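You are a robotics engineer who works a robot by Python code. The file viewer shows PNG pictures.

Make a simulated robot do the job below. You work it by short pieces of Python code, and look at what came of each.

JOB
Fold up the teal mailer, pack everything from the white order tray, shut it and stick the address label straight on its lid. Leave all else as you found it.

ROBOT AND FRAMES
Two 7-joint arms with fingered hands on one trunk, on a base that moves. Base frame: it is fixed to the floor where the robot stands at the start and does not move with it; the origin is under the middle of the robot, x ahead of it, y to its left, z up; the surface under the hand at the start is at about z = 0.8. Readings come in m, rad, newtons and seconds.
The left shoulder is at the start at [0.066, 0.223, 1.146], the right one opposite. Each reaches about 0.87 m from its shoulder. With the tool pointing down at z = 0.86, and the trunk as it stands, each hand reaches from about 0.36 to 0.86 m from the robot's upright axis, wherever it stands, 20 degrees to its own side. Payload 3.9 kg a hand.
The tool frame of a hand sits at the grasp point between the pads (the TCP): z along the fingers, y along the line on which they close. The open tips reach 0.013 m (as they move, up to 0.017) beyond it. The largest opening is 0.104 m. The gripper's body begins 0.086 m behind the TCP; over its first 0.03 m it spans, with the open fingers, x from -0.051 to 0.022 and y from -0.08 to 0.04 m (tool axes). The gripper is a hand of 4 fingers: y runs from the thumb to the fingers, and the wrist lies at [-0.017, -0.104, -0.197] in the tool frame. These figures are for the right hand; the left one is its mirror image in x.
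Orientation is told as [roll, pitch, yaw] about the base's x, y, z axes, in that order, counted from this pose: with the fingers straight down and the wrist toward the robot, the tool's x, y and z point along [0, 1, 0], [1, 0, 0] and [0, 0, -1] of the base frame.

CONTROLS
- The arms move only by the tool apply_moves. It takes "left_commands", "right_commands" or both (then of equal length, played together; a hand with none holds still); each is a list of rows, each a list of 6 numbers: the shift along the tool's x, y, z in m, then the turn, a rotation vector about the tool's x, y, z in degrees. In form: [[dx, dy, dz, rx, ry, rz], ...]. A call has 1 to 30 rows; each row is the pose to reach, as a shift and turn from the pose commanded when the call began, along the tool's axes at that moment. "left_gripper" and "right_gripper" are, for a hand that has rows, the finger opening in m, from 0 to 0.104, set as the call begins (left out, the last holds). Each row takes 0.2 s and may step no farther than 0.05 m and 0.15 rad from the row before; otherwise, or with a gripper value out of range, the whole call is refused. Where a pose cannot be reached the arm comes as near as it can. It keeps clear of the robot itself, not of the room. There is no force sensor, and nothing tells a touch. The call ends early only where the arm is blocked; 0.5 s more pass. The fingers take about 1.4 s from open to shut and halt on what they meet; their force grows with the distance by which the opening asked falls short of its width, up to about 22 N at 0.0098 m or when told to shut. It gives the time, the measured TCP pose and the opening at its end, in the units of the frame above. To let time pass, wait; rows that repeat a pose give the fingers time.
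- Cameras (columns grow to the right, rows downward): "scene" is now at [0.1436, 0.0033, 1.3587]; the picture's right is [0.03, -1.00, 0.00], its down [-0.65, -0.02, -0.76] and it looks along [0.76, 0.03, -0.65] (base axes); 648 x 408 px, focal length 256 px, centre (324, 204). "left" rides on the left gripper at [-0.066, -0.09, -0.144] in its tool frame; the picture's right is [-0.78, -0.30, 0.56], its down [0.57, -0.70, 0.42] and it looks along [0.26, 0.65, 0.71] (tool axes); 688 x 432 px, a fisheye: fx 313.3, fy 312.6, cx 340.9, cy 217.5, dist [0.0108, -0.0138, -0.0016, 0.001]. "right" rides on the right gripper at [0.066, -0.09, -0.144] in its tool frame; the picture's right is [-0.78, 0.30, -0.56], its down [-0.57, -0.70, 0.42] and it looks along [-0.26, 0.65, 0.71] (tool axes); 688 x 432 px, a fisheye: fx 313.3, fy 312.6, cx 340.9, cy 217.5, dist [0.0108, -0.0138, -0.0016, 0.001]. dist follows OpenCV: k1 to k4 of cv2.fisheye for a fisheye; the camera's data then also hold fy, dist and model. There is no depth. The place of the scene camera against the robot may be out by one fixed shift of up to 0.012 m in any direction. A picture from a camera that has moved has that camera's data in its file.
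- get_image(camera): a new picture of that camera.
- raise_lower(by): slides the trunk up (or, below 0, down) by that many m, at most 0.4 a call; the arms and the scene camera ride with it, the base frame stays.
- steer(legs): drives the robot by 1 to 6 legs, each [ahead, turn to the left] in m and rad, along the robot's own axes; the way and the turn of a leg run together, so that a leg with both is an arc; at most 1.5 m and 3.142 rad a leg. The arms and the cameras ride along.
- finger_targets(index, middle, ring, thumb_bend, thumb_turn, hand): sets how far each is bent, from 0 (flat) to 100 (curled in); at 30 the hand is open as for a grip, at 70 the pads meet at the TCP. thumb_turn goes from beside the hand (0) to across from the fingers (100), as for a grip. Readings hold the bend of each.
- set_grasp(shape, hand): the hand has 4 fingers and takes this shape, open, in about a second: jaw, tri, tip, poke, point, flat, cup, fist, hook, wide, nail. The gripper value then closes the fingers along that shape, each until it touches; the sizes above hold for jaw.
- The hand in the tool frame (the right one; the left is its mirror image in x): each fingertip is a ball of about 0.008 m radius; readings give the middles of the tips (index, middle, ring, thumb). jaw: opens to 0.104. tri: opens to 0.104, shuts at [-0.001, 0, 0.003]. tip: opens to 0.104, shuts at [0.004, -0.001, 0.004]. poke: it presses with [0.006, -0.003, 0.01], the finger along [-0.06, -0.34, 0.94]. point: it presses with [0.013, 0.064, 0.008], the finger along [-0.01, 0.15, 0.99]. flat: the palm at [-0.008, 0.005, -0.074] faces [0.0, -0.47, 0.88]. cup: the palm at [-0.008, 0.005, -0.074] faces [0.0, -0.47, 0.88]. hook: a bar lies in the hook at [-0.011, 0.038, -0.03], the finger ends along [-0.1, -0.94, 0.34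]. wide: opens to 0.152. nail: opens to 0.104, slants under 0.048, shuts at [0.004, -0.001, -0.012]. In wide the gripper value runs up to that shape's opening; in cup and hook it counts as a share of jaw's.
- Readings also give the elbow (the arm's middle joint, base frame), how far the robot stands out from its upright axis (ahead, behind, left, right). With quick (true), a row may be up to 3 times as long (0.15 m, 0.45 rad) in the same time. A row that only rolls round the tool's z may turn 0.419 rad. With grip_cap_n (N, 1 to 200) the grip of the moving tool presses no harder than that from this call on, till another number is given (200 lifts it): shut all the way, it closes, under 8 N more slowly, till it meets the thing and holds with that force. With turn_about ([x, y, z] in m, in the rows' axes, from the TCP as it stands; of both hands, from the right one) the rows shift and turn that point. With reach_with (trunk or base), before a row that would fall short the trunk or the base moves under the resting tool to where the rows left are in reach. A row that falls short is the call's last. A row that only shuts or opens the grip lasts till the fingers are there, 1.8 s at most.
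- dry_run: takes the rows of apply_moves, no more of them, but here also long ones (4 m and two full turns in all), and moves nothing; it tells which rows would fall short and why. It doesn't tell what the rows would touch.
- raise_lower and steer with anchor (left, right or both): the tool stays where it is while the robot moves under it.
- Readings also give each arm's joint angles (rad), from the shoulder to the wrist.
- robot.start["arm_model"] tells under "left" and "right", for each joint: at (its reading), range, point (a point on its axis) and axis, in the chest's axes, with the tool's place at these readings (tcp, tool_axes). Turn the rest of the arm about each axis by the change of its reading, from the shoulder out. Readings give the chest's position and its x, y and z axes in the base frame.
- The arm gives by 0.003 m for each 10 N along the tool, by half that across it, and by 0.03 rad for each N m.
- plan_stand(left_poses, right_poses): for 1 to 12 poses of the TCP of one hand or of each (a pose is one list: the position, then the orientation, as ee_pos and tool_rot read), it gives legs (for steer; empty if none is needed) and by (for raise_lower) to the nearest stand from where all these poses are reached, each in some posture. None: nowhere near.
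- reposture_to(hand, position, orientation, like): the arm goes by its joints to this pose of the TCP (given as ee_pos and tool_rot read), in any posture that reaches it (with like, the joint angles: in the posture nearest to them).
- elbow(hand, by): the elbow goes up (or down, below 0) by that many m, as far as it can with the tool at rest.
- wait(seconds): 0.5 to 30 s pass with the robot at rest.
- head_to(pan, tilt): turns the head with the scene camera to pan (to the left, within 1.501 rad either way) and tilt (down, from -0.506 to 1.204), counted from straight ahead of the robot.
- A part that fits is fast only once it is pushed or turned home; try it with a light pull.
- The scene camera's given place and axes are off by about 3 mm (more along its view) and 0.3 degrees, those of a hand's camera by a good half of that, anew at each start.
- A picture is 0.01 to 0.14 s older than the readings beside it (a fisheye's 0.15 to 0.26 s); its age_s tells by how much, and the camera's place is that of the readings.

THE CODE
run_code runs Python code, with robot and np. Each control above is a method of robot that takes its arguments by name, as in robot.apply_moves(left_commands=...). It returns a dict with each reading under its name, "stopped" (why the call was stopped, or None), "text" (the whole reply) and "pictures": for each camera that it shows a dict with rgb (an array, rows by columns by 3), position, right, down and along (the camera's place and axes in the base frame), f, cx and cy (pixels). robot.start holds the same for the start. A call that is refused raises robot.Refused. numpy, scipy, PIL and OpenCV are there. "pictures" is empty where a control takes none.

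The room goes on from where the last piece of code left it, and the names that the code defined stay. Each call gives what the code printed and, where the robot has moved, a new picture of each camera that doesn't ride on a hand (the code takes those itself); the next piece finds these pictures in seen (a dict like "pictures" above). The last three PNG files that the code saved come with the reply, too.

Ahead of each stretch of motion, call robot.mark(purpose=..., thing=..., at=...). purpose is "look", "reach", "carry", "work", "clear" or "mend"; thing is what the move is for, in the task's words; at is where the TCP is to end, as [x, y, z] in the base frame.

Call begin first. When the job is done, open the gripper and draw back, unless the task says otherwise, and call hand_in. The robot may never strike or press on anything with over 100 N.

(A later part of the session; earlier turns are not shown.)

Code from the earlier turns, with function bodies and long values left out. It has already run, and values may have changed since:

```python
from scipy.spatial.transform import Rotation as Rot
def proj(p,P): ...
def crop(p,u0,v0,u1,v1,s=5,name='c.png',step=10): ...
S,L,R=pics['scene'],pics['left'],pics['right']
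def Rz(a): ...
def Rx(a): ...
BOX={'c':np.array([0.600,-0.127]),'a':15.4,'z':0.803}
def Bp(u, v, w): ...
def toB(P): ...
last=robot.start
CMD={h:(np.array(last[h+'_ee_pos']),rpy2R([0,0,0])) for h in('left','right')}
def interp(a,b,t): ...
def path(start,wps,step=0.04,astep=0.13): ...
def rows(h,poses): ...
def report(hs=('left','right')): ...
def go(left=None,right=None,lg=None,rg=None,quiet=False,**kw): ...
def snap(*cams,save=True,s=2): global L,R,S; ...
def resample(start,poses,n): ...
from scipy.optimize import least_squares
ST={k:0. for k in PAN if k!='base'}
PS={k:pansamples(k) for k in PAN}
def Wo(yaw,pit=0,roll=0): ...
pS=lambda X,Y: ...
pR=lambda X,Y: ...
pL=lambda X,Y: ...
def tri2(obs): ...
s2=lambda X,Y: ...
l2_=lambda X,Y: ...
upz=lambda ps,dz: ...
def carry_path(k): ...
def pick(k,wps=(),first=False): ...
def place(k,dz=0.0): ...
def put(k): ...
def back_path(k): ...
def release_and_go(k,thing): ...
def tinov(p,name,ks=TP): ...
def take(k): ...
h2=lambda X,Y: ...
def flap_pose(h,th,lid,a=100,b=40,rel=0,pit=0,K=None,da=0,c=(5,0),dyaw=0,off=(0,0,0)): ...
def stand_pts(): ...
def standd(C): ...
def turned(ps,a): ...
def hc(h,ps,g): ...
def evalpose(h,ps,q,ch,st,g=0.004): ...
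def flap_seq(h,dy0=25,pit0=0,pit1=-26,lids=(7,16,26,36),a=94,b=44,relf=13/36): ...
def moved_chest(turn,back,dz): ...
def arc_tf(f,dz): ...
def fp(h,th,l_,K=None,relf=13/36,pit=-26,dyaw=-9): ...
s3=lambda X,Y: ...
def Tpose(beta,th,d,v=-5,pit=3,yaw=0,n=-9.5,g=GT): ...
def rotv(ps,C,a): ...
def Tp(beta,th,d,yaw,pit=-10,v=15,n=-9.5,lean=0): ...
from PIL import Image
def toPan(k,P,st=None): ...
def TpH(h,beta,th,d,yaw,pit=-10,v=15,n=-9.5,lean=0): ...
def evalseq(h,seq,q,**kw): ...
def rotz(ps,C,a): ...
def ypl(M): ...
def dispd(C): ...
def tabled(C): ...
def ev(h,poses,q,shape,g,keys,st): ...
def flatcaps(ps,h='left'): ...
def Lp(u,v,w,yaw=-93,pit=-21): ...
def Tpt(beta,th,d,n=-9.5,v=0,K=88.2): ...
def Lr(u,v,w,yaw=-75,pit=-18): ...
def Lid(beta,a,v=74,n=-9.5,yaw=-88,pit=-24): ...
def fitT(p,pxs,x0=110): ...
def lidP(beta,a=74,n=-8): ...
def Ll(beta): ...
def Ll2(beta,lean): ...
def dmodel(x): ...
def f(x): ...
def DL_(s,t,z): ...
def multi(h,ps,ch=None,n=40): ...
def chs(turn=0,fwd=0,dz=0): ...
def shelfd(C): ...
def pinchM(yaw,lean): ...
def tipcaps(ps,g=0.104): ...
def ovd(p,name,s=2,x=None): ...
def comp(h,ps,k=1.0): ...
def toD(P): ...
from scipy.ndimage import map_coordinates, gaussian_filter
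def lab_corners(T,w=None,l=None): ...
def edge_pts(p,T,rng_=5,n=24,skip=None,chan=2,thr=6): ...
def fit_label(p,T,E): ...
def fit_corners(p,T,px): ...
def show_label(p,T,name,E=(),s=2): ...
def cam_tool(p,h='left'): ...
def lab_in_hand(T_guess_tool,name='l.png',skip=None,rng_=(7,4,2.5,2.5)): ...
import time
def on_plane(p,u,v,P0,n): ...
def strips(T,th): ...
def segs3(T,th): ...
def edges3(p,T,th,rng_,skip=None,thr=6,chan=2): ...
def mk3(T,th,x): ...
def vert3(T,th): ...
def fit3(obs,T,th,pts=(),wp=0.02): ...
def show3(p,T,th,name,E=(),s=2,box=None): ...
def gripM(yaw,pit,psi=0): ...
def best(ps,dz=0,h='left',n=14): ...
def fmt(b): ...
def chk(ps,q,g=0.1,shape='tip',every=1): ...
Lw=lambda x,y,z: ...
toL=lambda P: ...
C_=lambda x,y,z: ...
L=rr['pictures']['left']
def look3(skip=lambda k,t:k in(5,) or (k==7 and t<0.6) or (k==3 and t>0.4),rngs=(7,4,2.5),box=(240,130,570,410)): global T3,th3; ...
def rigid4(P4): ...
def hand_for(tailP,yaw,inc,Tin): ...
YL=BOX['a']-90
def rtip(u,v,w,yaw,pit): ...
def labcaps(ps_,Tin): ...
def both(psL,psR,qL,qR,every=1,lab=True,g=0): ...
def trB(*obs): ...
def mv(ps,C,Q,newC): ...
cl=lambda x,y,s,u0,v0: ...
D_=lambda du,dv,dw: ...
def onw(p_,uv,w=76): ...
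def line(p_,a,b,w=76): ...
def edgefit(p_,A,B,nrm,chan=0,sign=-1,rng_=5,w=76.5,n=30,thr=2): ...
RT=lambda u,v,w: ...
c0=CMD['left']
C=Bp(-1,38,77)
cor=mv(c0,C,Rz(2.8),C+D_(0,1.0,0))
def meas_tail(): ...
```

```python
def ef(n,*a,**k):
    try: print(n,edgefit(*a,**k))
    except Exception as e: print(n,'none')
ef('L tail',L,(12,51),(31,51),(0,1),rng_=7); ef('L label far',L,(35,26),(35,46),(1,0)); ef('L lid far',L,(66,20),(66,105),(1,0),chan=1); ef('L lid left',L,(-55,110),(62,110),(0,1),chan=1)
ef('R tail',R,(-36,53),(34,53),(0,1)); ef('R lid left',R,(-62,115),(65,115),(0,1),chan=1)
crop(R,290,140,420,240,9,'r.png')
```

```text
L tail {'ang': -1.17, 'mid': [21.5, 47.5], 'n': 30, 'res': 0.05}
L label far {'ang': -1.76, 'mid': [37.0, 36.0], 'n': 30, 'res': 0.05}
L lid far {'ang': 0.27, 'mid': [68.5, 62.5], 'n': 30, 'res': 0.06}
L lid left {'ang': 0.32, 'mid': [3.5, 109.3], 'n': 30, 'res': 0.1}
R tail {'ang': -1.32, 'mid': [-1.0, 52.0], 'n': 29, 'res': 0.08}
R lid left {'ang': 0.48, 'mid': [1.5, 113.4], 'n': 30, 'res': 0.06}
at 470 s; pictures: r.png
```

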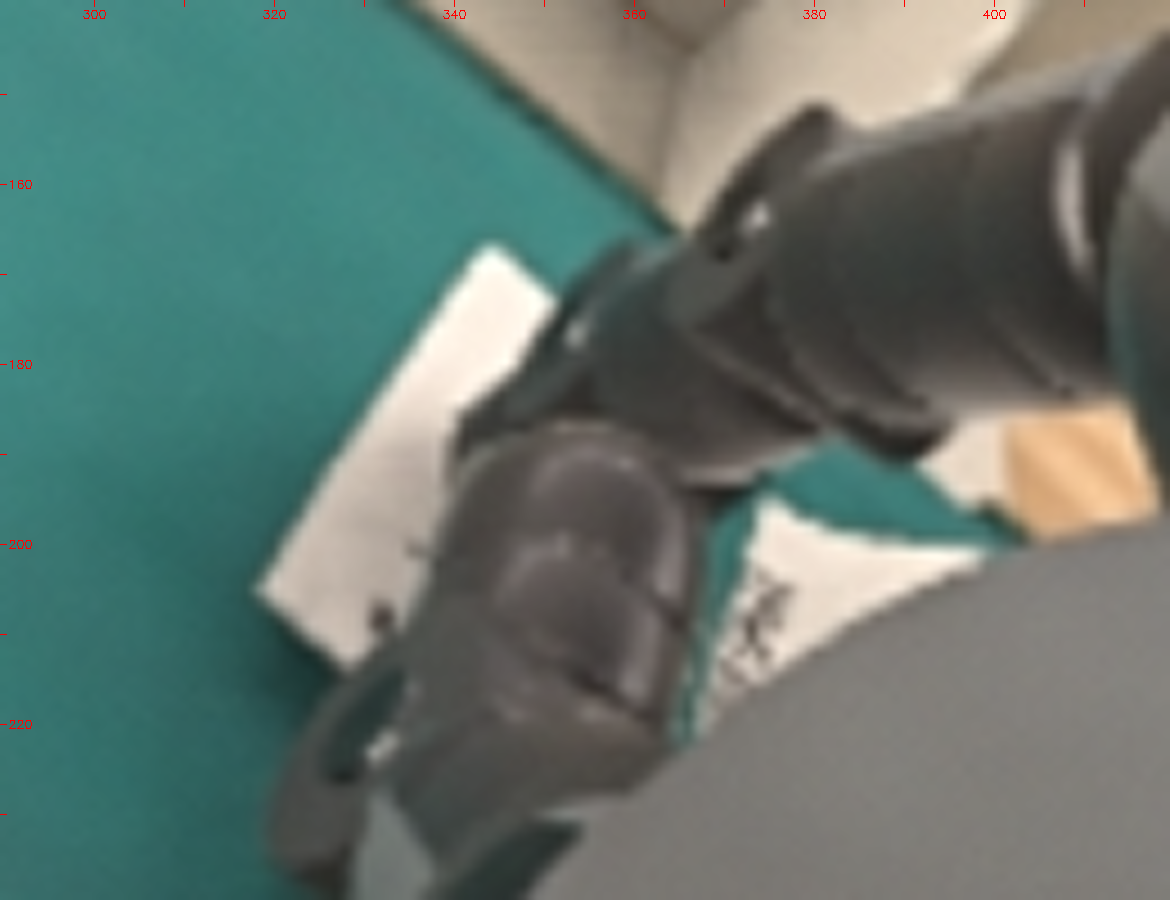

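```python
c0=CMD['left']
psL=[(c0[0]+D_(du,dv,dw),c0[1]) for du,dv,dw in ((0,0.5,0.5),(0,0,2),(0,-6,3),(0,-20,4),(1,-36,6),(3,-48,14),(8,-54,38),(15,-52,70))]
both(psL,[CMD['right']],np.array(last['left_joint angles']),np.array(last['right_joint angles']),lab=False,every=1,g=0.03)
d=robot.dry_run(left_commands=rows('left',psL))['text']; print(d)
if 'every row' in d:
    robot.mark(purpose='clear',thing='address label',at=psL[-1][0].round(3).tolist())
    r=go(left=psL,lg=0.032)
    time.sleep(0.4); snap('left','right','scene',save=False)
    crop(L,280,130,570,410,4,'l.png'); crop(R,290,140,460,300,6,'r.png'); crop(S,255,170,375,280,9,'a.png')
```

```text
0 [ -4. -36. 110.] 0.0 0.0 cam 37 81 LR (20, 'dI', 'pR') st (141, 'hub') sh 452 di 412 box (3, 'dR', 'lid') (-3, 'dI') [ 1.7  0.2 -1.9  0.9 -1.3  1.4  2.1] [ 1.3  0.7 -2.   2.1 -0.  -1.3  2.1]
1 [ -4. -37. 111.] 0.0 0.0 cam 37 81 LR (20, 'dI', 'pR') st (141, 'hub') sh 453 di 413 box (4, 'dR', 'lid') (-3, 'dI') [ 1.7  0.2 -1.9  0.9 -1.3  1.4  2.1] [ 1.3  0.7 -2.   2.1 -0.  -1.3  2.1]
2 [ -4. -43. 112.] 0.0 0.0 cam 36 81 LR (24, 'dI', 'pR') st (143, 'hub') sh 458 di 414 box (4, 'dR', 'lid') (-3, 'dI') [ 1.7  0.2 -1.9  0.9 -1.3  1.4  2.1] [ 1.3  0.7 -2.   2.1 -0.  -1.3  2.1]
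3 [ -4. -57. 113.] 0.0 0.0 cam 34 81 LR (35, 'dI', 'pR') st (147, 'hub') sh 470 di 419 box (6, 'dR', 'lid') (-3, 'dI') [ 1.7  0.1 -1.9  0.8 -1.2  1.4  2.1] [ 1.3  0.7 -2.   2.1 -0.  -1.3  2.1]
4 [ -3. -73. 115.] 0.0 0.0 cam 31 81 LR (48, 't2', 'palmR') st (153, 'hub') sh 486 di 424 box (7, 'dR', 'lid') (-3, 'dI') [ 1.7  0.  -1.9  0.7 -1.2  1.5  2. ] [ 1.3  0.7 -2.   2.1 -0.  -1.3  2.1]
5 [ -1. -85. 123.] 0.0 0.0 cam 28 81 LR (57, 't2', 'palmR') st (158, 'hub') sh 498 di 429 box (16, 'dR', 'lid') (-3, 'dI') [ 1.7 -0.  -1.9  0.6 -1.2  1.5  2. ] [ 1.3  0.7 -2.   2.1 -0.  -1.3  2.1]
6 [  4. -91. 147.] 0.0 0.0 cam 24 81 LR (61, 'dI', 'palmR') st (167, 'hub') sh 504 di 437 box (39, 'dR', 'lid') (-3, 'dI') [ 1.7 -0.  -1.8  0.6 -1.2  1.5  2. ] [ 1.3  0.7 -2.   2.1 -0.  -1.3  2.1]
7 [ 11. -89. 179.] 0.0 0.0 cam 22 81 LR (63, 'dI', 'palmR') st (178, 'hub') sh 504 di 444 box (71, 'dR', 'lid') (-3, 'dI') [ 1.7  0.  -1.8  0.6 -1.2  1.6  2. ] [ 1.3  0.7 -2.   2.1 -0.  -1.3  2.1]
every row is in reach
left fingertips at the last pose, as now bent (base frame): [[0.659, -0.259, 0.974], [0.68, -0.259, 0.978], [0.69, -0.314, 1.023], [0.672, -0.252, 0.987]]
left tcpB [ 10.9 -87.1 181.2] errB [0.  1.7 2. ] aerr [-0.5 -0.  -0.2] gap 0.031 tri bend [57.0, 57.0, 95.0, 59.0, 100.0]
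   tipsB [[-5.3, -90.7, 162.1], [9.8, -101.6, 158.9], [21.3, -138.6, 214.5], [22.3, -74.1, 197.5]] q [1.747, 0.051, -1.813, 0.656, -1.196, 1.562, 1.986]
at 474 s; pictures: scene, l.png, r.png, a.png
```

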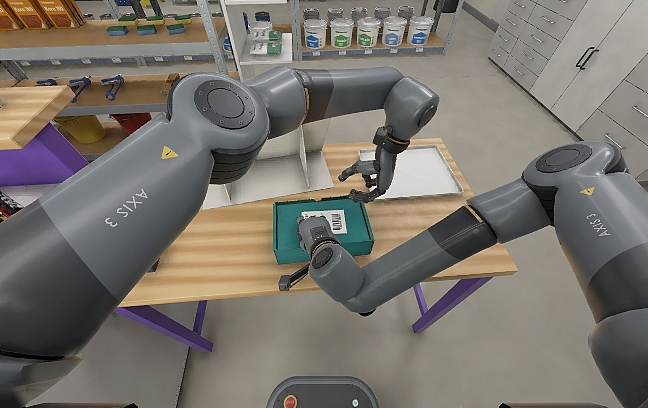

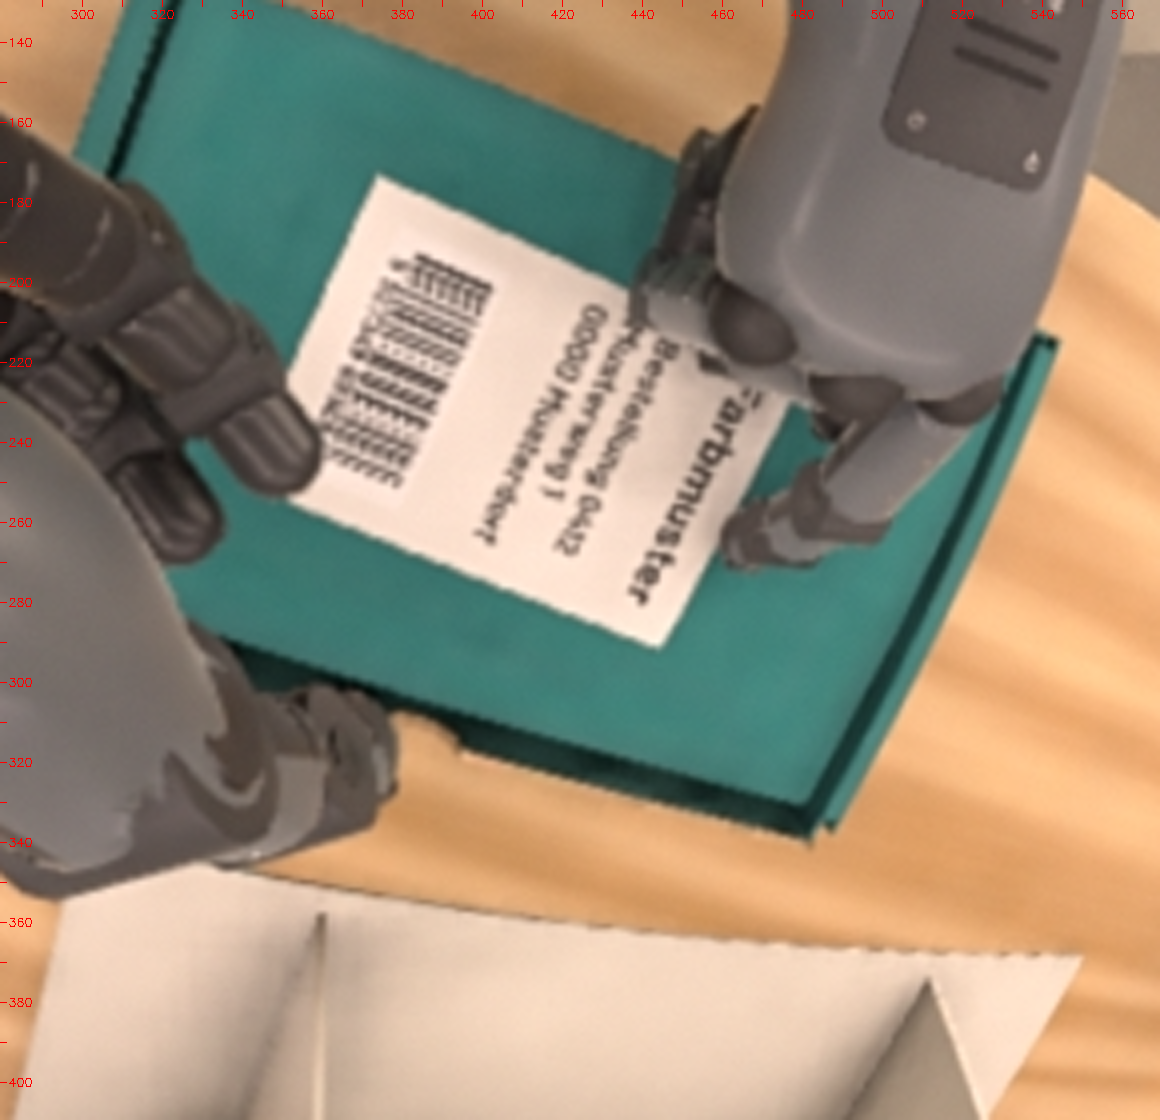

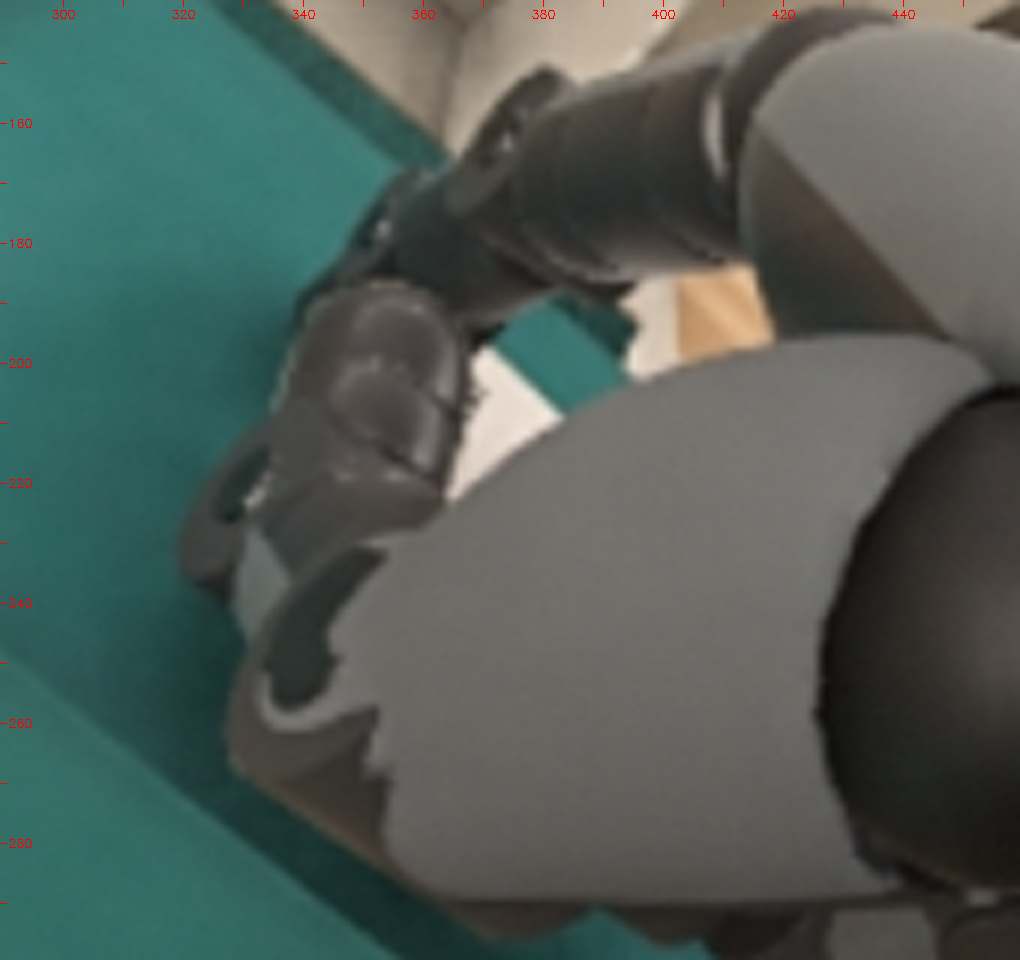

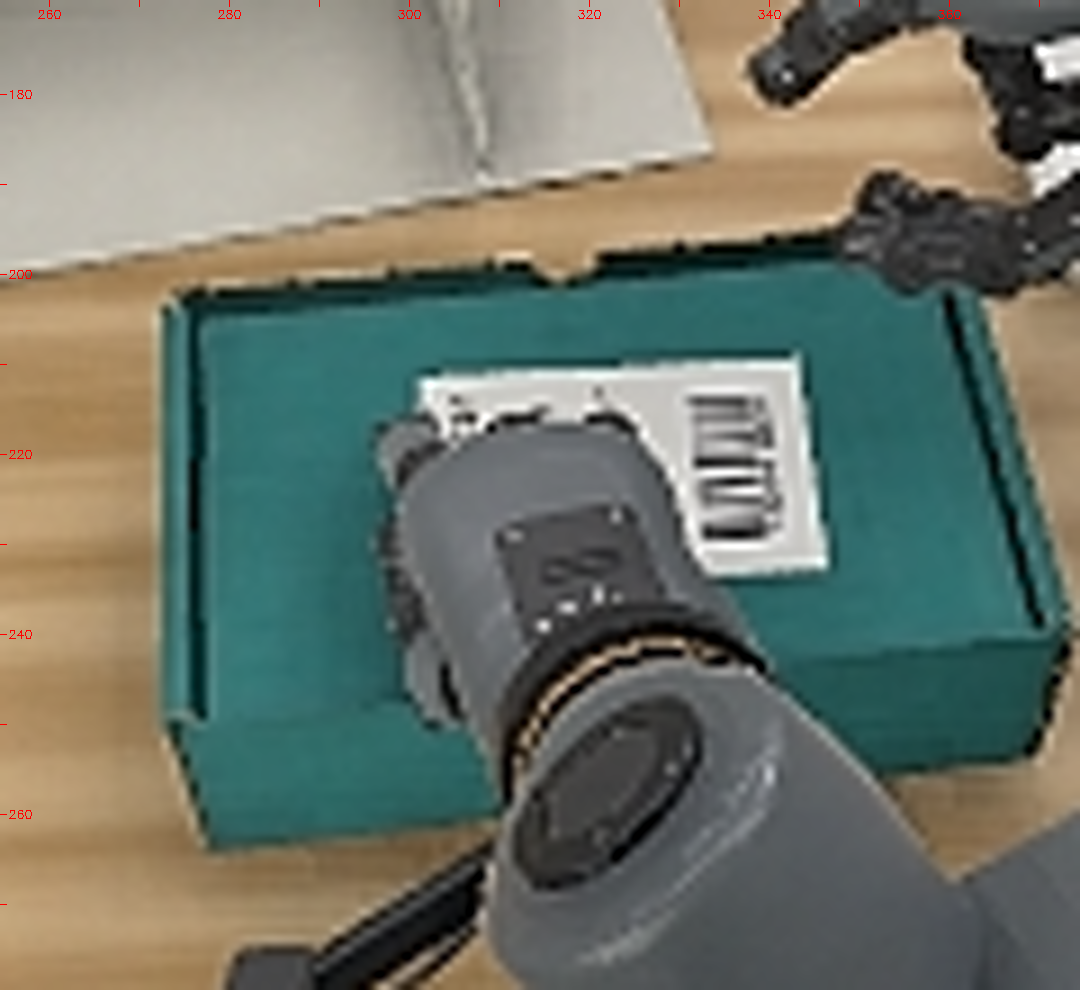

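```python
c4=lambda x,y:cl(x,y,4,280,130)
px={0:None}
Tlab=(Bp(-3,-20,74),Rz(YL))
Tlab=fit_corners(L,Tlab,{1:c4(660,650),3:c4(378,173)}|{2:c4(245,483)})
for r_ in (7,4,2.5,2.5):
    E=edge_pts(L,Tlab,r_,chan=0,skip=lambda k,t:(k==0 and t<0.15) or (k==3 and t>0.6) or (k==2 and t<0.45) or (k==1 and t>0.85) or (k==0 and 0.4<t<0.7)); Tlab,res=fit_label(L,Tlab,E)
print(res,len(E),toB(Tlab[0]).round(1),np.degrees(Rot.from_matrix(Rz(YL).T@Tlab[1]).as_rotvec()).round(2))
show_label(L,Tlab,'l.png',E)
# edges in the label's own plane
def edgefitT(p_,T,A,B,nrm,chan=1,sign=-1,rng_=5,n=30,thr=1.5):
    g=gaussian_filter(p_['rgb'][:,:,chan].astype(float),0.6); A,B,nrm=map(np.array,(A,B,nrm)); out=[]
    for t in np.linspace(0,1,n):
        s=np.linspace(-rng_,rng_,81); P=A+(B-A)*t+s[:,None]*nrm
        uv=np.array([proj(p_,T[0]+T[1]@np.array([a,b,0])/1000) for a,b in P]); v=map_coordinates(g,[uv[:,1],uv[:,0]],order=1); gr=sign*np.gradient(v,s); i=gr.argmax()
        if gr[i]>thr and 2<i<78:
            wt=np.clip(gr-0.5*gr[i],0,None)*(np.abs(s-s[i])<2); out.append(A+(B-A)*t+nrm*(wt@s/wt.sum()))
    if len(out)<5: return None
    X=np.array(out); d=(B-A)/np.linalg.norm(B-A); nn=np.array([-d[1],d[0]]); x=(X-(A+B)/2)@d; y=(X-(A+B)/2)@nn
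    r=least_squares(lambda k:k[0]*x+k[1]-y,[0,0],loss='cauchy',f_scale=0.3)
    return dict(ang=round(float(np.degrees(np.arctan(r.x[0]))),2),mid=((A+B)/2+nn*r.x[1]).round(1).tolist(),n=len(X),res=round(float(np.median(np.abs(r.fun))),2))
print('lid left',edgefitT(L,Tlab,(-116,-50),(-116,60),(-1,0),rng_=10))
print('lid far',edgefitT(L,Tlab,(-105,70),(40,70),(0,1),rng_=10))
print('lid near',edgefitT(L,Tlab,(10,-70),(100,-70),(0,-1),chan=0,sign=1,rng_=10))
print(ST,BOX)
```

```text
0.08801967423122271 61 [-10.2 -24.3  73.2] [-2.43  0.98 -4.1 ]
lid left {'ang': 3.54, 'mid': [-118.7, 5.0], 'n': 30, 'res': 0.08}
lid far {'ang': 3.61, 'mid': [-32.5, 71.5], 'n': 30, 'res': 0.11}
lid near {'ang': 3.09, 'mid': [55.0, -67.1], 'n': 30, 'res': 0.07}
{'F': 87.80214118273224, 'K': 88.17394005371261, 'FL': 90, 'FR': 90, 'KL': 90, 'KR': 90, 'lid': 91.8, 'T': 88, 'DL': 85.98496530857328, 'DR': 95.44058919433697, 'AL': 90, 'BL': 82, 'CL': 98, 'AR': 90, 'BR': 85, 'CR': 95, 'du': 0.0, 'dv': 0.0, 'dw': 0, 'da': 0.0, 'pit': 0, 'rol': 0} {'c': array([ 0.63843198, -0.17539047]), 'a': 14.24530704820656, 'z': 0.8035}
at 474 s; pictures: l.png
```

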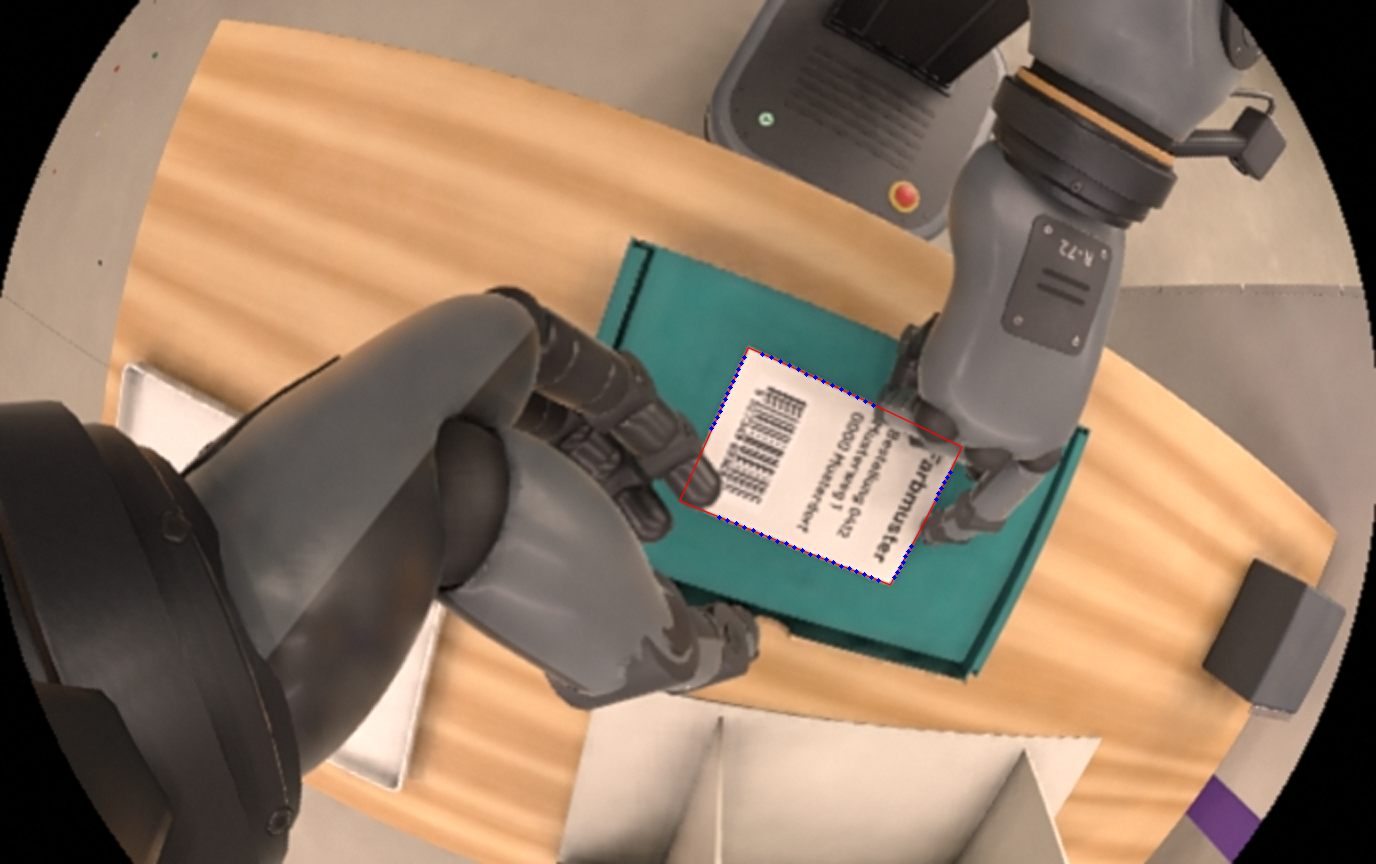

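```python
report(['right'])
cen=np.array([-8.5,-20.5]); ex=np.array([-0.0715,-0.997]); ey=np.array([0.997,-0.0715])
spots=[(-39,24),(-39,-24),(0,-24),(0,0),(0,24),(39,24),(39,0),(39,-24)]
def spot(x,y): return cen+ex*x+ey*y
surf=lambda u:73.9-0.042*(u+1)
def press_rows(x,y,depth=2.8):
    u,v=spot(x,y); return [RT(u,v,92),RT(u,v,86),RT(u,v,surf(u)+8-depth),RT(u,v,surf(u)+8-depth-0.3),RT(u,v,91)]
c0=CMD['left']; upL=(c0[0]+D_(5,35,80),c0[1])
psL=path(c0,[upL],step=0.025)
psR=[RT(-1,37,91)]+sum([press_rows(*s_) for s_ in spots],[])
both([upL],[RT(*spot(*s_),80) for s_ in spots],np.array(last['left_joint angles']),np.array(last['right_joint angles']),lab=False,g=0.03)
print(robot.dry_run(left_commands=rows('left',psL))['text']); print(robot.dry_run(right_commands=rows('right',[RT(*spot(*s_),80) for s_ in spots]))['text'])
```

```text
right tcpB [-60.9  17.9  62.4] errB [-3.1  1.2 -0.4] aerr [ 0.3 -0.1 -0.1] gap 0.0 point bend [30.0, 100.0, 100.0, 99.0, 87.0]
   tipsB [[-2.4, 36.8, 78.3], [-82.2, 4.1, 114.3], [-82.9, -14.6, 118.3], [-41.2, 37.3, 95.6]] q [1.295, 0.689, -2.016, 2.101, -0.033, -1.283, 2.115]
0 [ 16. -54. 259.] 0.0 0.0 cam 21 81 LR (78, 'dI', 'palmR') st (175, 't2') sh 480 di 456 box (151, 'dR', 'lid') (-2, 'dI') [ 1.9  0.2 -1.8  0.9 -1.2  1.6  2. ] [ 1.3  0.8 -2.   2.1 -0.  -1.2  2.1]
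1 [ 16. -54. 259.] 0.0 0.0 cam 21 82 LR (101, 'dI', 'palmR') st (175, 't2') sh 480 di 456 box (151, 'dR', 'lid') (-3, 'dI') [ 1.9  0.2 -1.8  0.9 -1.2  1.6  2. ] [ 1.3  0.8 -2.1  2.2 -0.1 -1.3  2.1]
2 [ 16. -54. 259.] 0.0 0.0 cam 21 82 LR (97, 'pI', 'palmR') st (175, 't2') sh 480 di 456 box (151, 'dR', 'lid') (-3, 'dI') [ 1.9  0.2 -1.8  0.9 -1.2  1.6  2. ] [ 1.3  0.9 -2.1  2.2 -0.2 -1.3  2.1]
3 [ 16. -54. 259.] 0.0 0.0 cam 21 82 LR (86, 'dI', 'palmR') st (175, 't2') sh 480 di 456 box (151, 'dR', 'lid') (-3, 'dI') [ 1.9  0.2 -1.8  0.9 -1.2  1.6  2. ] [ 1.3  0.9 -2.1  2.2 -0.1 -1.2  2.1]
4 [ 16. -54. 259.] 0.0 0.0 cam 21 81 LR (78, 'dI', 'palmI') st (175, 't2') sh 480 di 456 box (151, 'dR', 'lid') (-4, 'dI') [ 1.9  0.2 -1.8  0.9 -1.2  1.6  2. ] [ 1.3  0.9 -2.1  2.1 -0.1 -1.1  2.1]
5 [ 16. -54. 259.] 0.0 0.0 cam 21 82 LR (78, 'dI', 'palmI') st (175, 't2') sh 480 di 456 box (151, 'dR', 'lid') (-4, 'dI') [ 1.9  0.2 -1.8  0.9 -1.2  1.6  2. ] [ 1.3  1.  -2.1  2.2 -0.2 -1.1  2.1]
6 [ 16. -54. 259.] 0.0 0.0 cam 21 82 LR (87, 'dI', 'palmI') st (175, 't2') sh 480 di 456 box (151, 'dR', 'lid') (-2, 'dI') [ 1.9  0.2 -1.8  0.9 -1.2  1.6  2. ] [ 1.3  1.  -2.1  2.2 -0.2 -1.1  2.1]
7 [ 16. -54. 259.] 0.0 0.0 cam 21 82 LR (99, 'pI', 'palmI') st (175, 't2') sh 480 di 456 box (151, 'dR', 'lid') (-3, 'dI') [ 1.9  0.2 -1.8  0.9 -1.2  1.6  2. ] [ 1.3  1.  -2.2  2.3 -0.3 -1.2  2.1]
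every row is in reach
left fingertips at the last pose, as now bent (base frame): [[0.65, -0.229, 1.044], [0.669, -0.235, 1.041], [0.689, -0.268, 1.098], [0.674, -0.206, 1.08]]
every row is in reach
right fingertips at the last pose, as now bent (base frame): [[0.619, -0.241, 0.882], [0.55, -0.292, 0.918], [0.554, -0.311, 0.922], [0.581, -0.249, 0.899]]
at 474 s; pictures: scene
```

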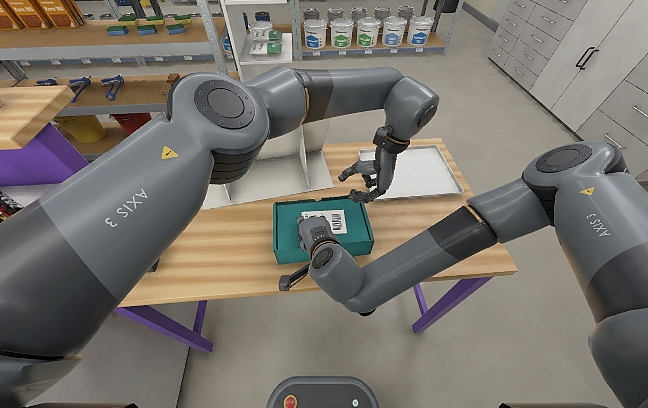

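```python
con=lambda u:79.7-0.042*(u+1)
u,v=spot(-39,24)
psR=[RT(-1,37,88),RT((u-1)/2,(v+37)/2,90),RT(u,v,87),RT(u,v,con(u)),RT(u,v,con(u)-3.5)]
robot.mark(purpose='work',thing='address label',at=psR[-1][0].round(3).tolist())
r=go(left=resample(c0,[upL],5),right=psR)
def lablook(skip=None,name='l.png',rngs=(8,5,3,2.5)):
    global Tlab
    time.sleep(0.4); snap('left',save=False)
    for r_ in rngs:
        E=edge_pts(L,Tlab,r_,chan=0,skip=skip); Tlab,res=fit_label(L,Tlab,E)
    print(round(res,2),len(E),toB(Tlab[0]).round(1),np.degrees(Rot.from_matrix(Rz(YL).T@Tlab[1]).as_rotvec()).round(2))
    show_label(L,Tlab,name,E)
lablook()
print({k:(np.ptp(PS[k],axis=0)).round(0).tolist() for k in PS})
```

```text
left tcpB [ 15.4 -51.  259.8] errB [-0.4  2.8  0.6] aerr [-0.7 -0.1  0.1] gap 0.031 tri bend [57.0, 57.0, 95.0, 59.0, 100.0]
   tipsB [[-0.7, -54.7, 240.7], [14.4, -65.6, 237.6], [26.0, -102.4, 293.3], [26.8, -37.9, 276.1]] q [1.868, 0.276, -1.756, 0.894, -1.173, 1.635, 2.018]
right tcpB [-39.6  -3.9  59.5] errB [-1.1 -0.3  0.3] aerr [ 0.2 -0.2 -0.1] gap 0.0 point bend [28.0, 100.0, 100.0, 99.0, 87.0]
   tipsB [[20.0, 15.0, 78.4], [-61.1, -17.6, 111.4], [-61.8, -36.3, 115.4], [-19.9, 15.6, 92.7]] q [1.307, 0.754, -2.021, 2.079, -0.049, -1.197, 2.112]
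0.2 56 [-12.  -23.7  92.3] [-16.56  -0.2   -5.46]
{'base': [147.0, 249.0, 0.0], 'F': [75.0, 242.0, 0.0], 'K': [75.0, 242.0, 0.0], 'FL': [70.0, 68.0, 0.0], 'FR': [70.0, 68.0, 0.0], 'KL': [70.0, 68.0, 0.0], 'KR': [70.0, 68.0, 0.0], 'lid': [142.0, 227.0, 0.0], 'T': [68.0, 216.0, 0.0], 'DL': [135.0, 66.0, 0.0], 'DR': [135.0, 66.0, 0.0], 'AL': [148.0, 76.0, 0.0], 'BL': [139.0, 7.0, 0.0], 'CL': [139.0, 75.0, 0.0], 'AR': [148.0, 76.0, 0.0], 'BR': [139.0, 7.0, 0.0], 'CR': [139.0, 75.0, 0.0]}
at 475 s; pictures: scene, l.png
```

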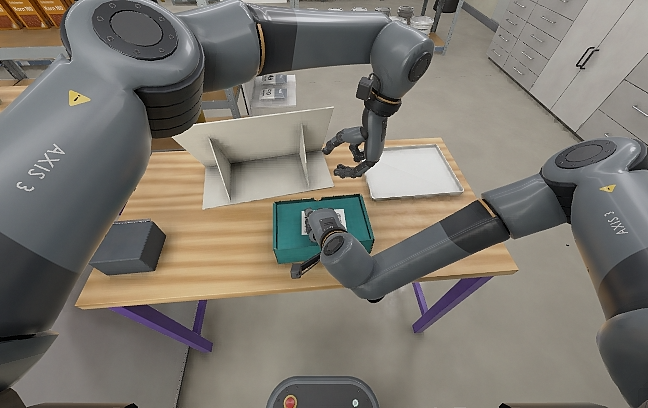

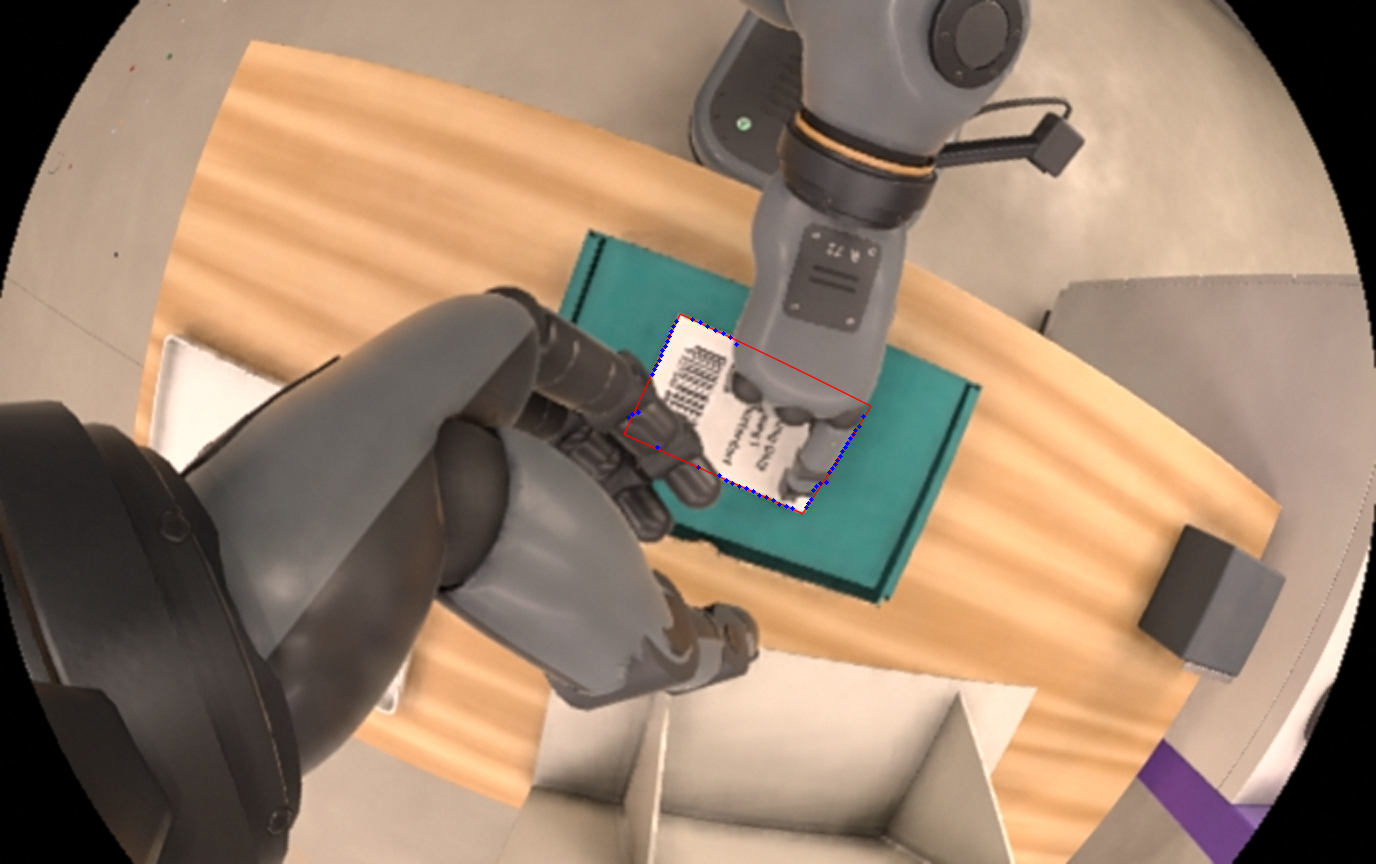

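```python
Tlab=(Bp(-10,-22,73),Rz(YL-4.1)@Rx(-2.5))
psR=[]; pu,pv=u,v
for s_ in spots[1:]:
    u,v=spot(*s_); u-=1
    psR+=[RT(pu,pv,87)]
    n=int(np.ceil(np.hypot(u-pu,v-pv)/25)); 
    for k in range(1,n): psR+=[RT(pu+(u-pu)*k/n,pv+(v-pv)*k/n,91)]
    psR+=[RT(u,v,88),RT(u,v,con(u)-1),RT(u,v,con(u)-3.8),RT(u,v,con(u)-4.2)]
    pu,pv=u,v
    if s_==spots[4]: cut=len(psR)
print(len(psR),cut)
robot.mark(purpose='work',thing='address label',at=psR[cut-1][0].round(3).tolist())
r=go(right=psR[:cut])
if not r.get('stopped'):
    robot.mark(purpose='work',thing='address label',at=psR[-1][0].round(3).tolist())
    r=go(right=psR[cut:])
time.sleep(0.4); snap('left','right',save=False)
crop(L,260,90,520,330,5,'l.png'); Image.fromarray(R['rgb']).resize((1376,864),Image.LANCZOS).save('r.png')
```

```text
38 22
right tcpB [-43.9 -43.2  58.9] errB [-1.6 -0.7  0.2] aerr [ 0.5 -0.1  0. ] gap 0.0 point bend [28.0, 100.0, 100.0, 99.0, 87.0]
   tipsB [[15.7, -24.3, 77.8], [-65.3, -57.2, 110.7], [-66.0, -75.9, 114.7], [-24.3, -23.9, 92.2]] q [1.318, 0.871, -2.077, 2.122, -0.131, -1.136, 2.145]
right tcpB [-95.3 -77.5  60.3] errB [-2.4  0.4 -0.5] aerr [ 0.4 -0.1  0.2] gap 0.0958 point bend [29.0, 100.0, 100.0, 99.0, 87.0]
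   tipsB [[-35.8, -58.4, 79.2], [-116.7, -91.5, 112.1], [-117.4, -110.2, 116.2], [-75.8, -58.1, 93.6]] q [1.281, 1.018, -2.168, 2.269, -0.286, -1.176, 2.166]
at 484 s; pictures: scene, l.png, r.png
```

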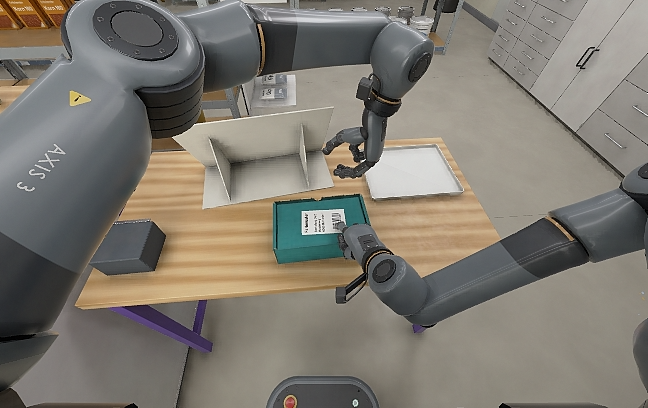

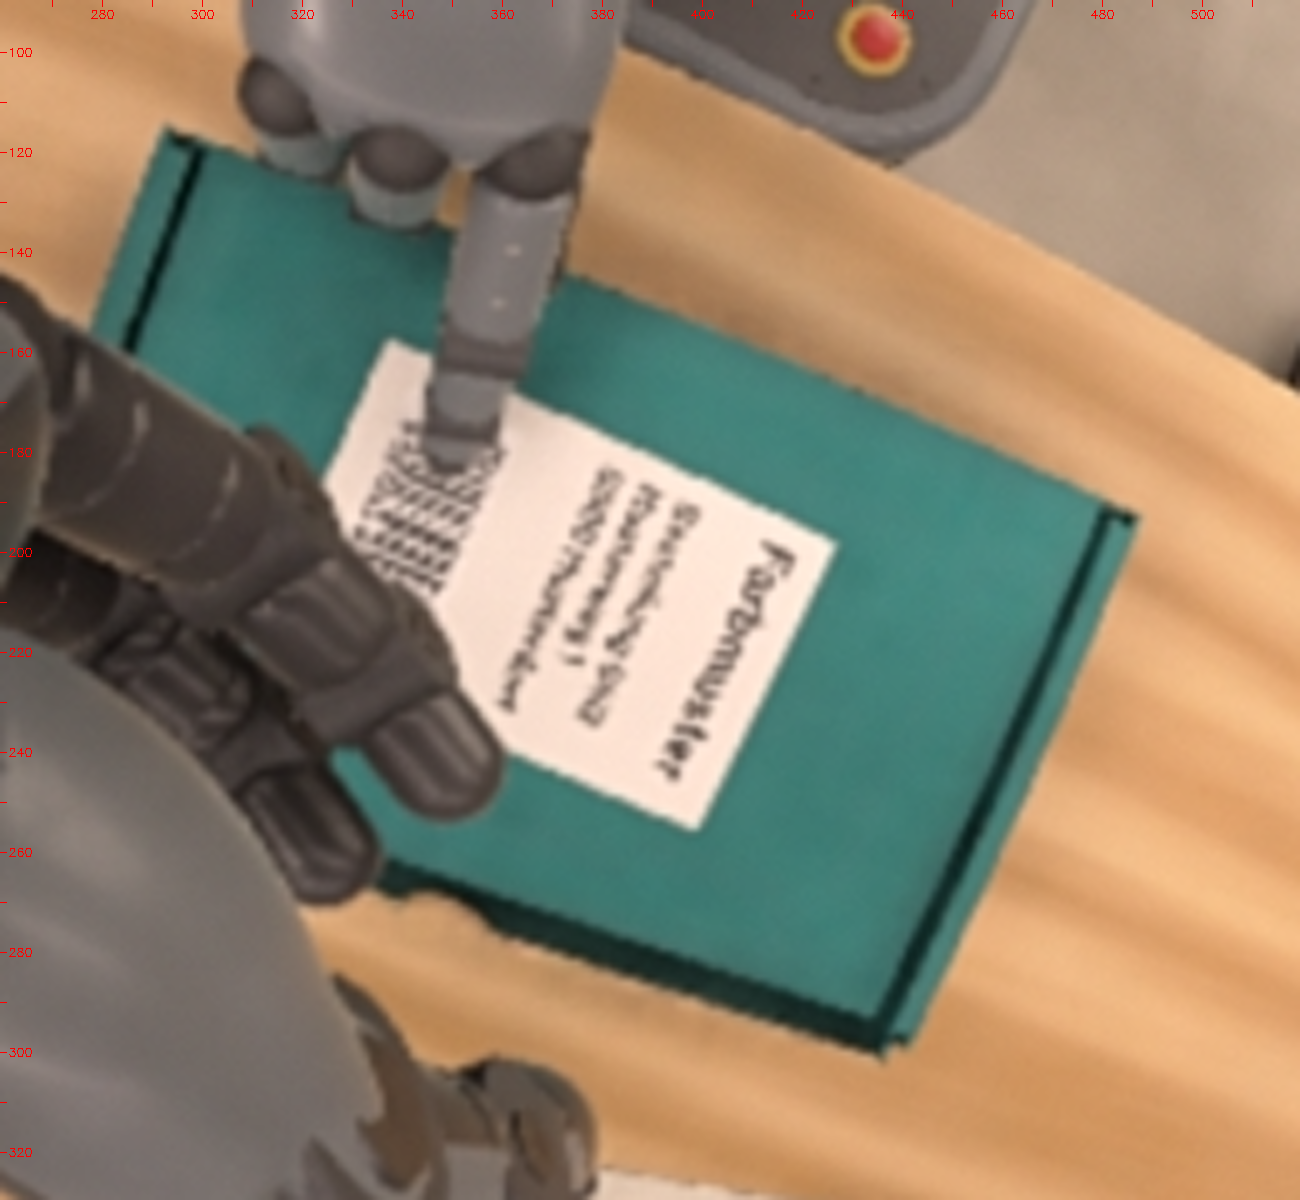

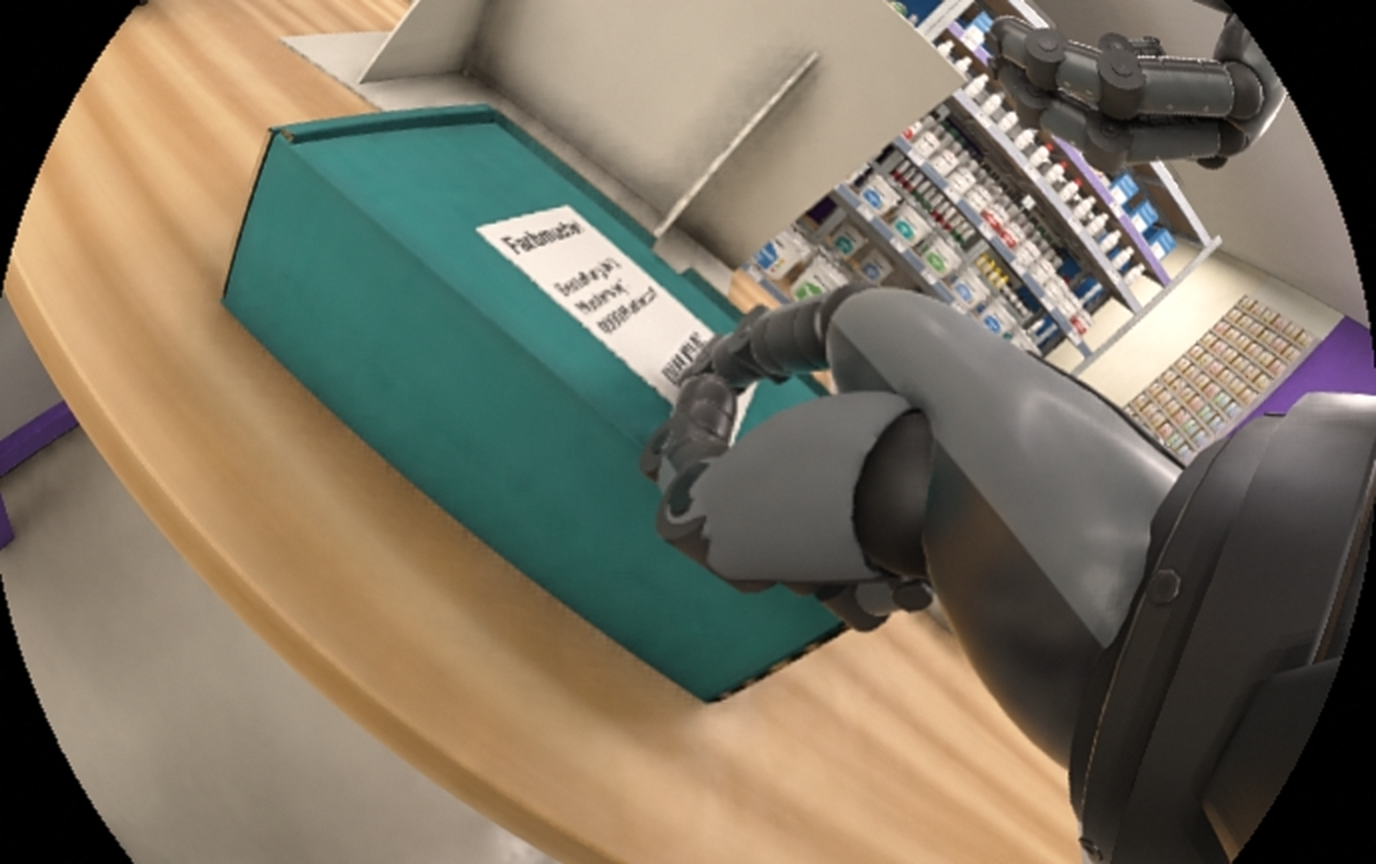

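```python
psR=[RT(pu,pv,con(pu)-6.2),RT(pu,pv,con(pu)-6.4)]
for s_ in ((0,-24),(-39,-24)):
    u,v=spot(*s_); u-=0.5
    psR+=[RT(pu,pv,87),RT((pu+u)/2,(pv+v)/2,91),RT(u,v,88),RT(u,v,con(u)-1.5),RT(u,v,con(u)-6),RT(u,v,con(u)-6.4)]; pu,pv=u,v
robot.mark(purpose='work',thing='address label',at=psR[-1][0].round(3).tolist())
r=go(right=psR)
# plan the withdrawal
cR=CMD['right']; c0=CMD['left']
endR=rtip(-120,-190,215,40,-8)
outR=[RT(pu,pv,90)]+path(RT(pu,pv,90),[RT(pu-8,pv-12,118),endR],step=0.04)
endL=(Bp(-20,215,255),Wo(-35,15))
outL=path(c0,[(Bp(5,60,272),interp(c0,endL,0.35)[1]),endL],step=0.035,astep=0.1)
both(outL,outR,np.array(last['left_joint angles']),np.array(last['right_joint angles']),lab=False,g=0.104)
print(robot.dry_run(left_commands=rows('left',outL))['text']); print(robot.dry_run(right_commands=rows('right',outR))['text'])
```

```text
right tcpB [-89.5   0.   57.4] errB [-2.6  0.2 -0.9] aerr [ 0.6 -0.6  0. ] gap 0.0001 point bend [27.0, 100.0, 100.0, 99.0, 87.0]
   tipsB [[-29.7, 18.9, 77.2], [-111.3, -14.0, 109.0], [-112.1, -32.7, 113.0], [-70.1, 19.3, 90.9]] q [1.265, 0.749, -2.063, 2.187, -0.124, -1.332, 2.14]
0 [ 14. -35. 261.] 0.0 0.0 cam 29 81 LR (65, 'dI', 'palmR') st (165, 't2') sh 460 di 451 box (126, 'dR', 'lid') (7, 'dI') [ 1.9  0.4 -1.8  1.  -1.2  1.6  2.1] [ 1.3  0.8 -2.   2.2 -0.1 -1.3  2.1]
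1 [ 12. -16. 263.] 0.0 0.0 cam 37 80 LR (53, 'dI', 'palmR') st (168, 't2') sh 440 di 447 box (130, 'dR', 'lid') (34, 'dI') [ 1.9  0.5 -1.7  1.1 -1.2  1.6  2.2] [ 1.3  0.9 -2.   2.3 -0.1 -1.3  2.1]
2 [ 10.   3. 266.] 0.0 0.0 cam 44 77 LR (54, 'dI', 'pI') st (171, 't2') sh 422 di 439 box (134, 'dR', 'lid') (48, 'dI') [ 1.9  0.5 -1.7  1.2 -1.2  1.5  2.2] [ 1.4  1.  -2.1  2.4 -0.1 -1.2  2. ]
3 [  9.  22. 268.] 0.0 0.0 cam 50 74 LR (66, 'dI', 'pI') st (175, 'palmR') sh 406 di 421 box (138, 'dR', 'lid') (62, 'dI') [ 1.8  0.6 -1.7  1.3 -1.2  1.5  2.3] [ 1.4  1.3 -2.2  2.5 -0.2 -1.   1.9]
4 [  7.  41. 270.] 0.0 0.011 cam 55 70 LR (89, 'pI', 'pI') st (171, 'palmR') sh 391 di 403 box (142, 'dR', 'lid') (76, 'dI') [ 1.8  0.7 -1.7  1.3 -1.2  1.5  2.4] [ 1.5  1.5 -2.3  2.5 -0.2 -0.8  1.9]
5 [  5.  60. 272.] 0.0 0.02 cam 60 64 LR (123, 'pI', 'pI') st (167, 'palmR') sh 380 di 387 box (146, 'dR', 'lid') (89, 'dI') [ 1.8  0.8 -1.7  1.4 -1.2  1.4  2.4] [ 1.7  1.7 -2.4  2.5 -0.3 -0.5  1.7]
6 [  3.  76. 270.] 0.0 0.047 cam 65 40 LR (160, 'pI', 'dI') st (164, 'palmR') sh 370 di 371 box (147, 'dI', 'lid') (106, 'dI') [ 1.8  0.9 -1.7  1.5 -1.2  1.4  2.5] [ 1.8  1.9 -2.6  2.5  0.  -0.3  1.3]
7 [  0.  91. 269.] 0.0 0.115 cam 69 1 LR (198, 'pI', 'dI') st (160, 'pR') sh 361 di 355 box (147, 'dI', 'lid') (129, 'dI') [ 1.8  1.  -1.7  1.6 -1.2  1.3  2.6] [ 2.   2.2 -2.5  2.5  1.  -0.4  0.3]
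8 [ -2. 106. 267.] 0.0 0.076 cam 73 12 LR (240, 'pI', 'dI') st (156, 'pR') sh 349 di 340 box (147, 'dI', 'lid') (157, 'dI') [ 1.8  1.1 -1.7  1.6 -1.2  1.3  2.6] [ 2.1  2.3 -2.5  2.5  1.5 -0.6 -0.2]
9 [ -5. 122. 265.] 0.0 0.071 cam 76 12 LR (255, 'pI', 'dI') st (152, 'pR') sh 337 di 326 box (148, 'dI', 'lid') (157, 'dI') [ 1.8  1.2 -1.7  1.7 -1.2  1.2  2.7] [ 2.2  2.4 -2.6  2.5  1.5 -0.7 -0.2]
10 [ -7. 137. 263.] 0.0 0.071 cam 79 12 LR (271, 'pI', 'dI') st (148, 'pR') sh 328 di 311 box (148, 'dI', 'lid') (157, 'dI') [ 1.8  1.3 -1.7  1.7 -1.2  1.2  2.7] [ 2.2  2.4 -2.6  2.5  1.5 -0.7 -0.2]
11 [-10. 153. 262.] 0.0 0.071 cam 82 12 LR (287, 'pI', 'dI') st (144, 'pR') sh 321 di 298 box (149, 'dI', 'lid') (157, 'dI') [ 1.8  1.3 -1.8  1.8 -1.2  1.1  2.8] [ 2.2  2.4 -2.6  2.5  1.5 -0.7 -0.2]
12 [-13. 169. 260.] 0.0 0.071 cam 87 12 LR (304, 'pI', 'dI') st (141, 'pR') sh 318 di 285 box (150, 'dI', 'lid') (157, 'dI') [ 1.8  1.4 -1.8  1.8 -1.2  1.1  2.8] [ 2.2  2.4 -2.6  2.5  1.5 -0.7 -0.2]
13 [-15. 184. 258.] 0.0 0.071 cam 92 12 LR (322, 'pI', 'dI') st (138, 'pR') sh 309 di 272 box (152, 'dI', 'lid') (157, 'dI') [ 1.7  1.5 -1.8  1.9 -1.2  1.   2.9] [ 2.2  2.4 -2.6  2.5  1.5 -0.7 -0.2]
14 [-18. 200. 257.] 0.0 0.071 cam 96 12 LR (340, 'pI', 'dI') st (136, 'pR') sh 298 di 260 box (155, 'dI', 'lid') (157, 'dI') [ 1.7  1.6 -1.8  1.9 -1.2  1.   2.9] [ 2.2  2.4 -2.6  2.5  1.5 -0.7 -0.2]
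15 [-20. 215. 255.] 0.0 0.071 cam 99 12 LR (358, 'pI', 'dI') st (134, 'pR') sh 285 di 248 box (161, 'dI', 'lid') (157, 'dI') [ 1.7  1.7 -1.8  2.  -1.2  1.   2.9] [ 2.2  2.4 -2.6  2.5  1.5 -0.7 -0.2]
every row is in reach
left fingertips at the last pose, as now bent (base frame): [[0.578, 0.01, 1.047], [0.589, 0.026, 1.046], [0.588, 0.051, 1.11], [0.545, 0.044, 1.059]]
right hand would fall short: row 7, 8, 9 (row 7: joint 3, 4 at its end (1 is at the shoulder); short by 0.039 m and 0.087 rad; another posture of the arm reaches the last pose; with reach_with the robot looks for a place from which the rows are in reach)
right fingertips at the last pose, as now bent (base frame): [[0.57, -0.387, 1.019], [0.543, -0.465, 1.064], [0.557, -0.479, 1.068], [0.543, -0.415, 1.039]]
at 487 s; pictures: scene
```

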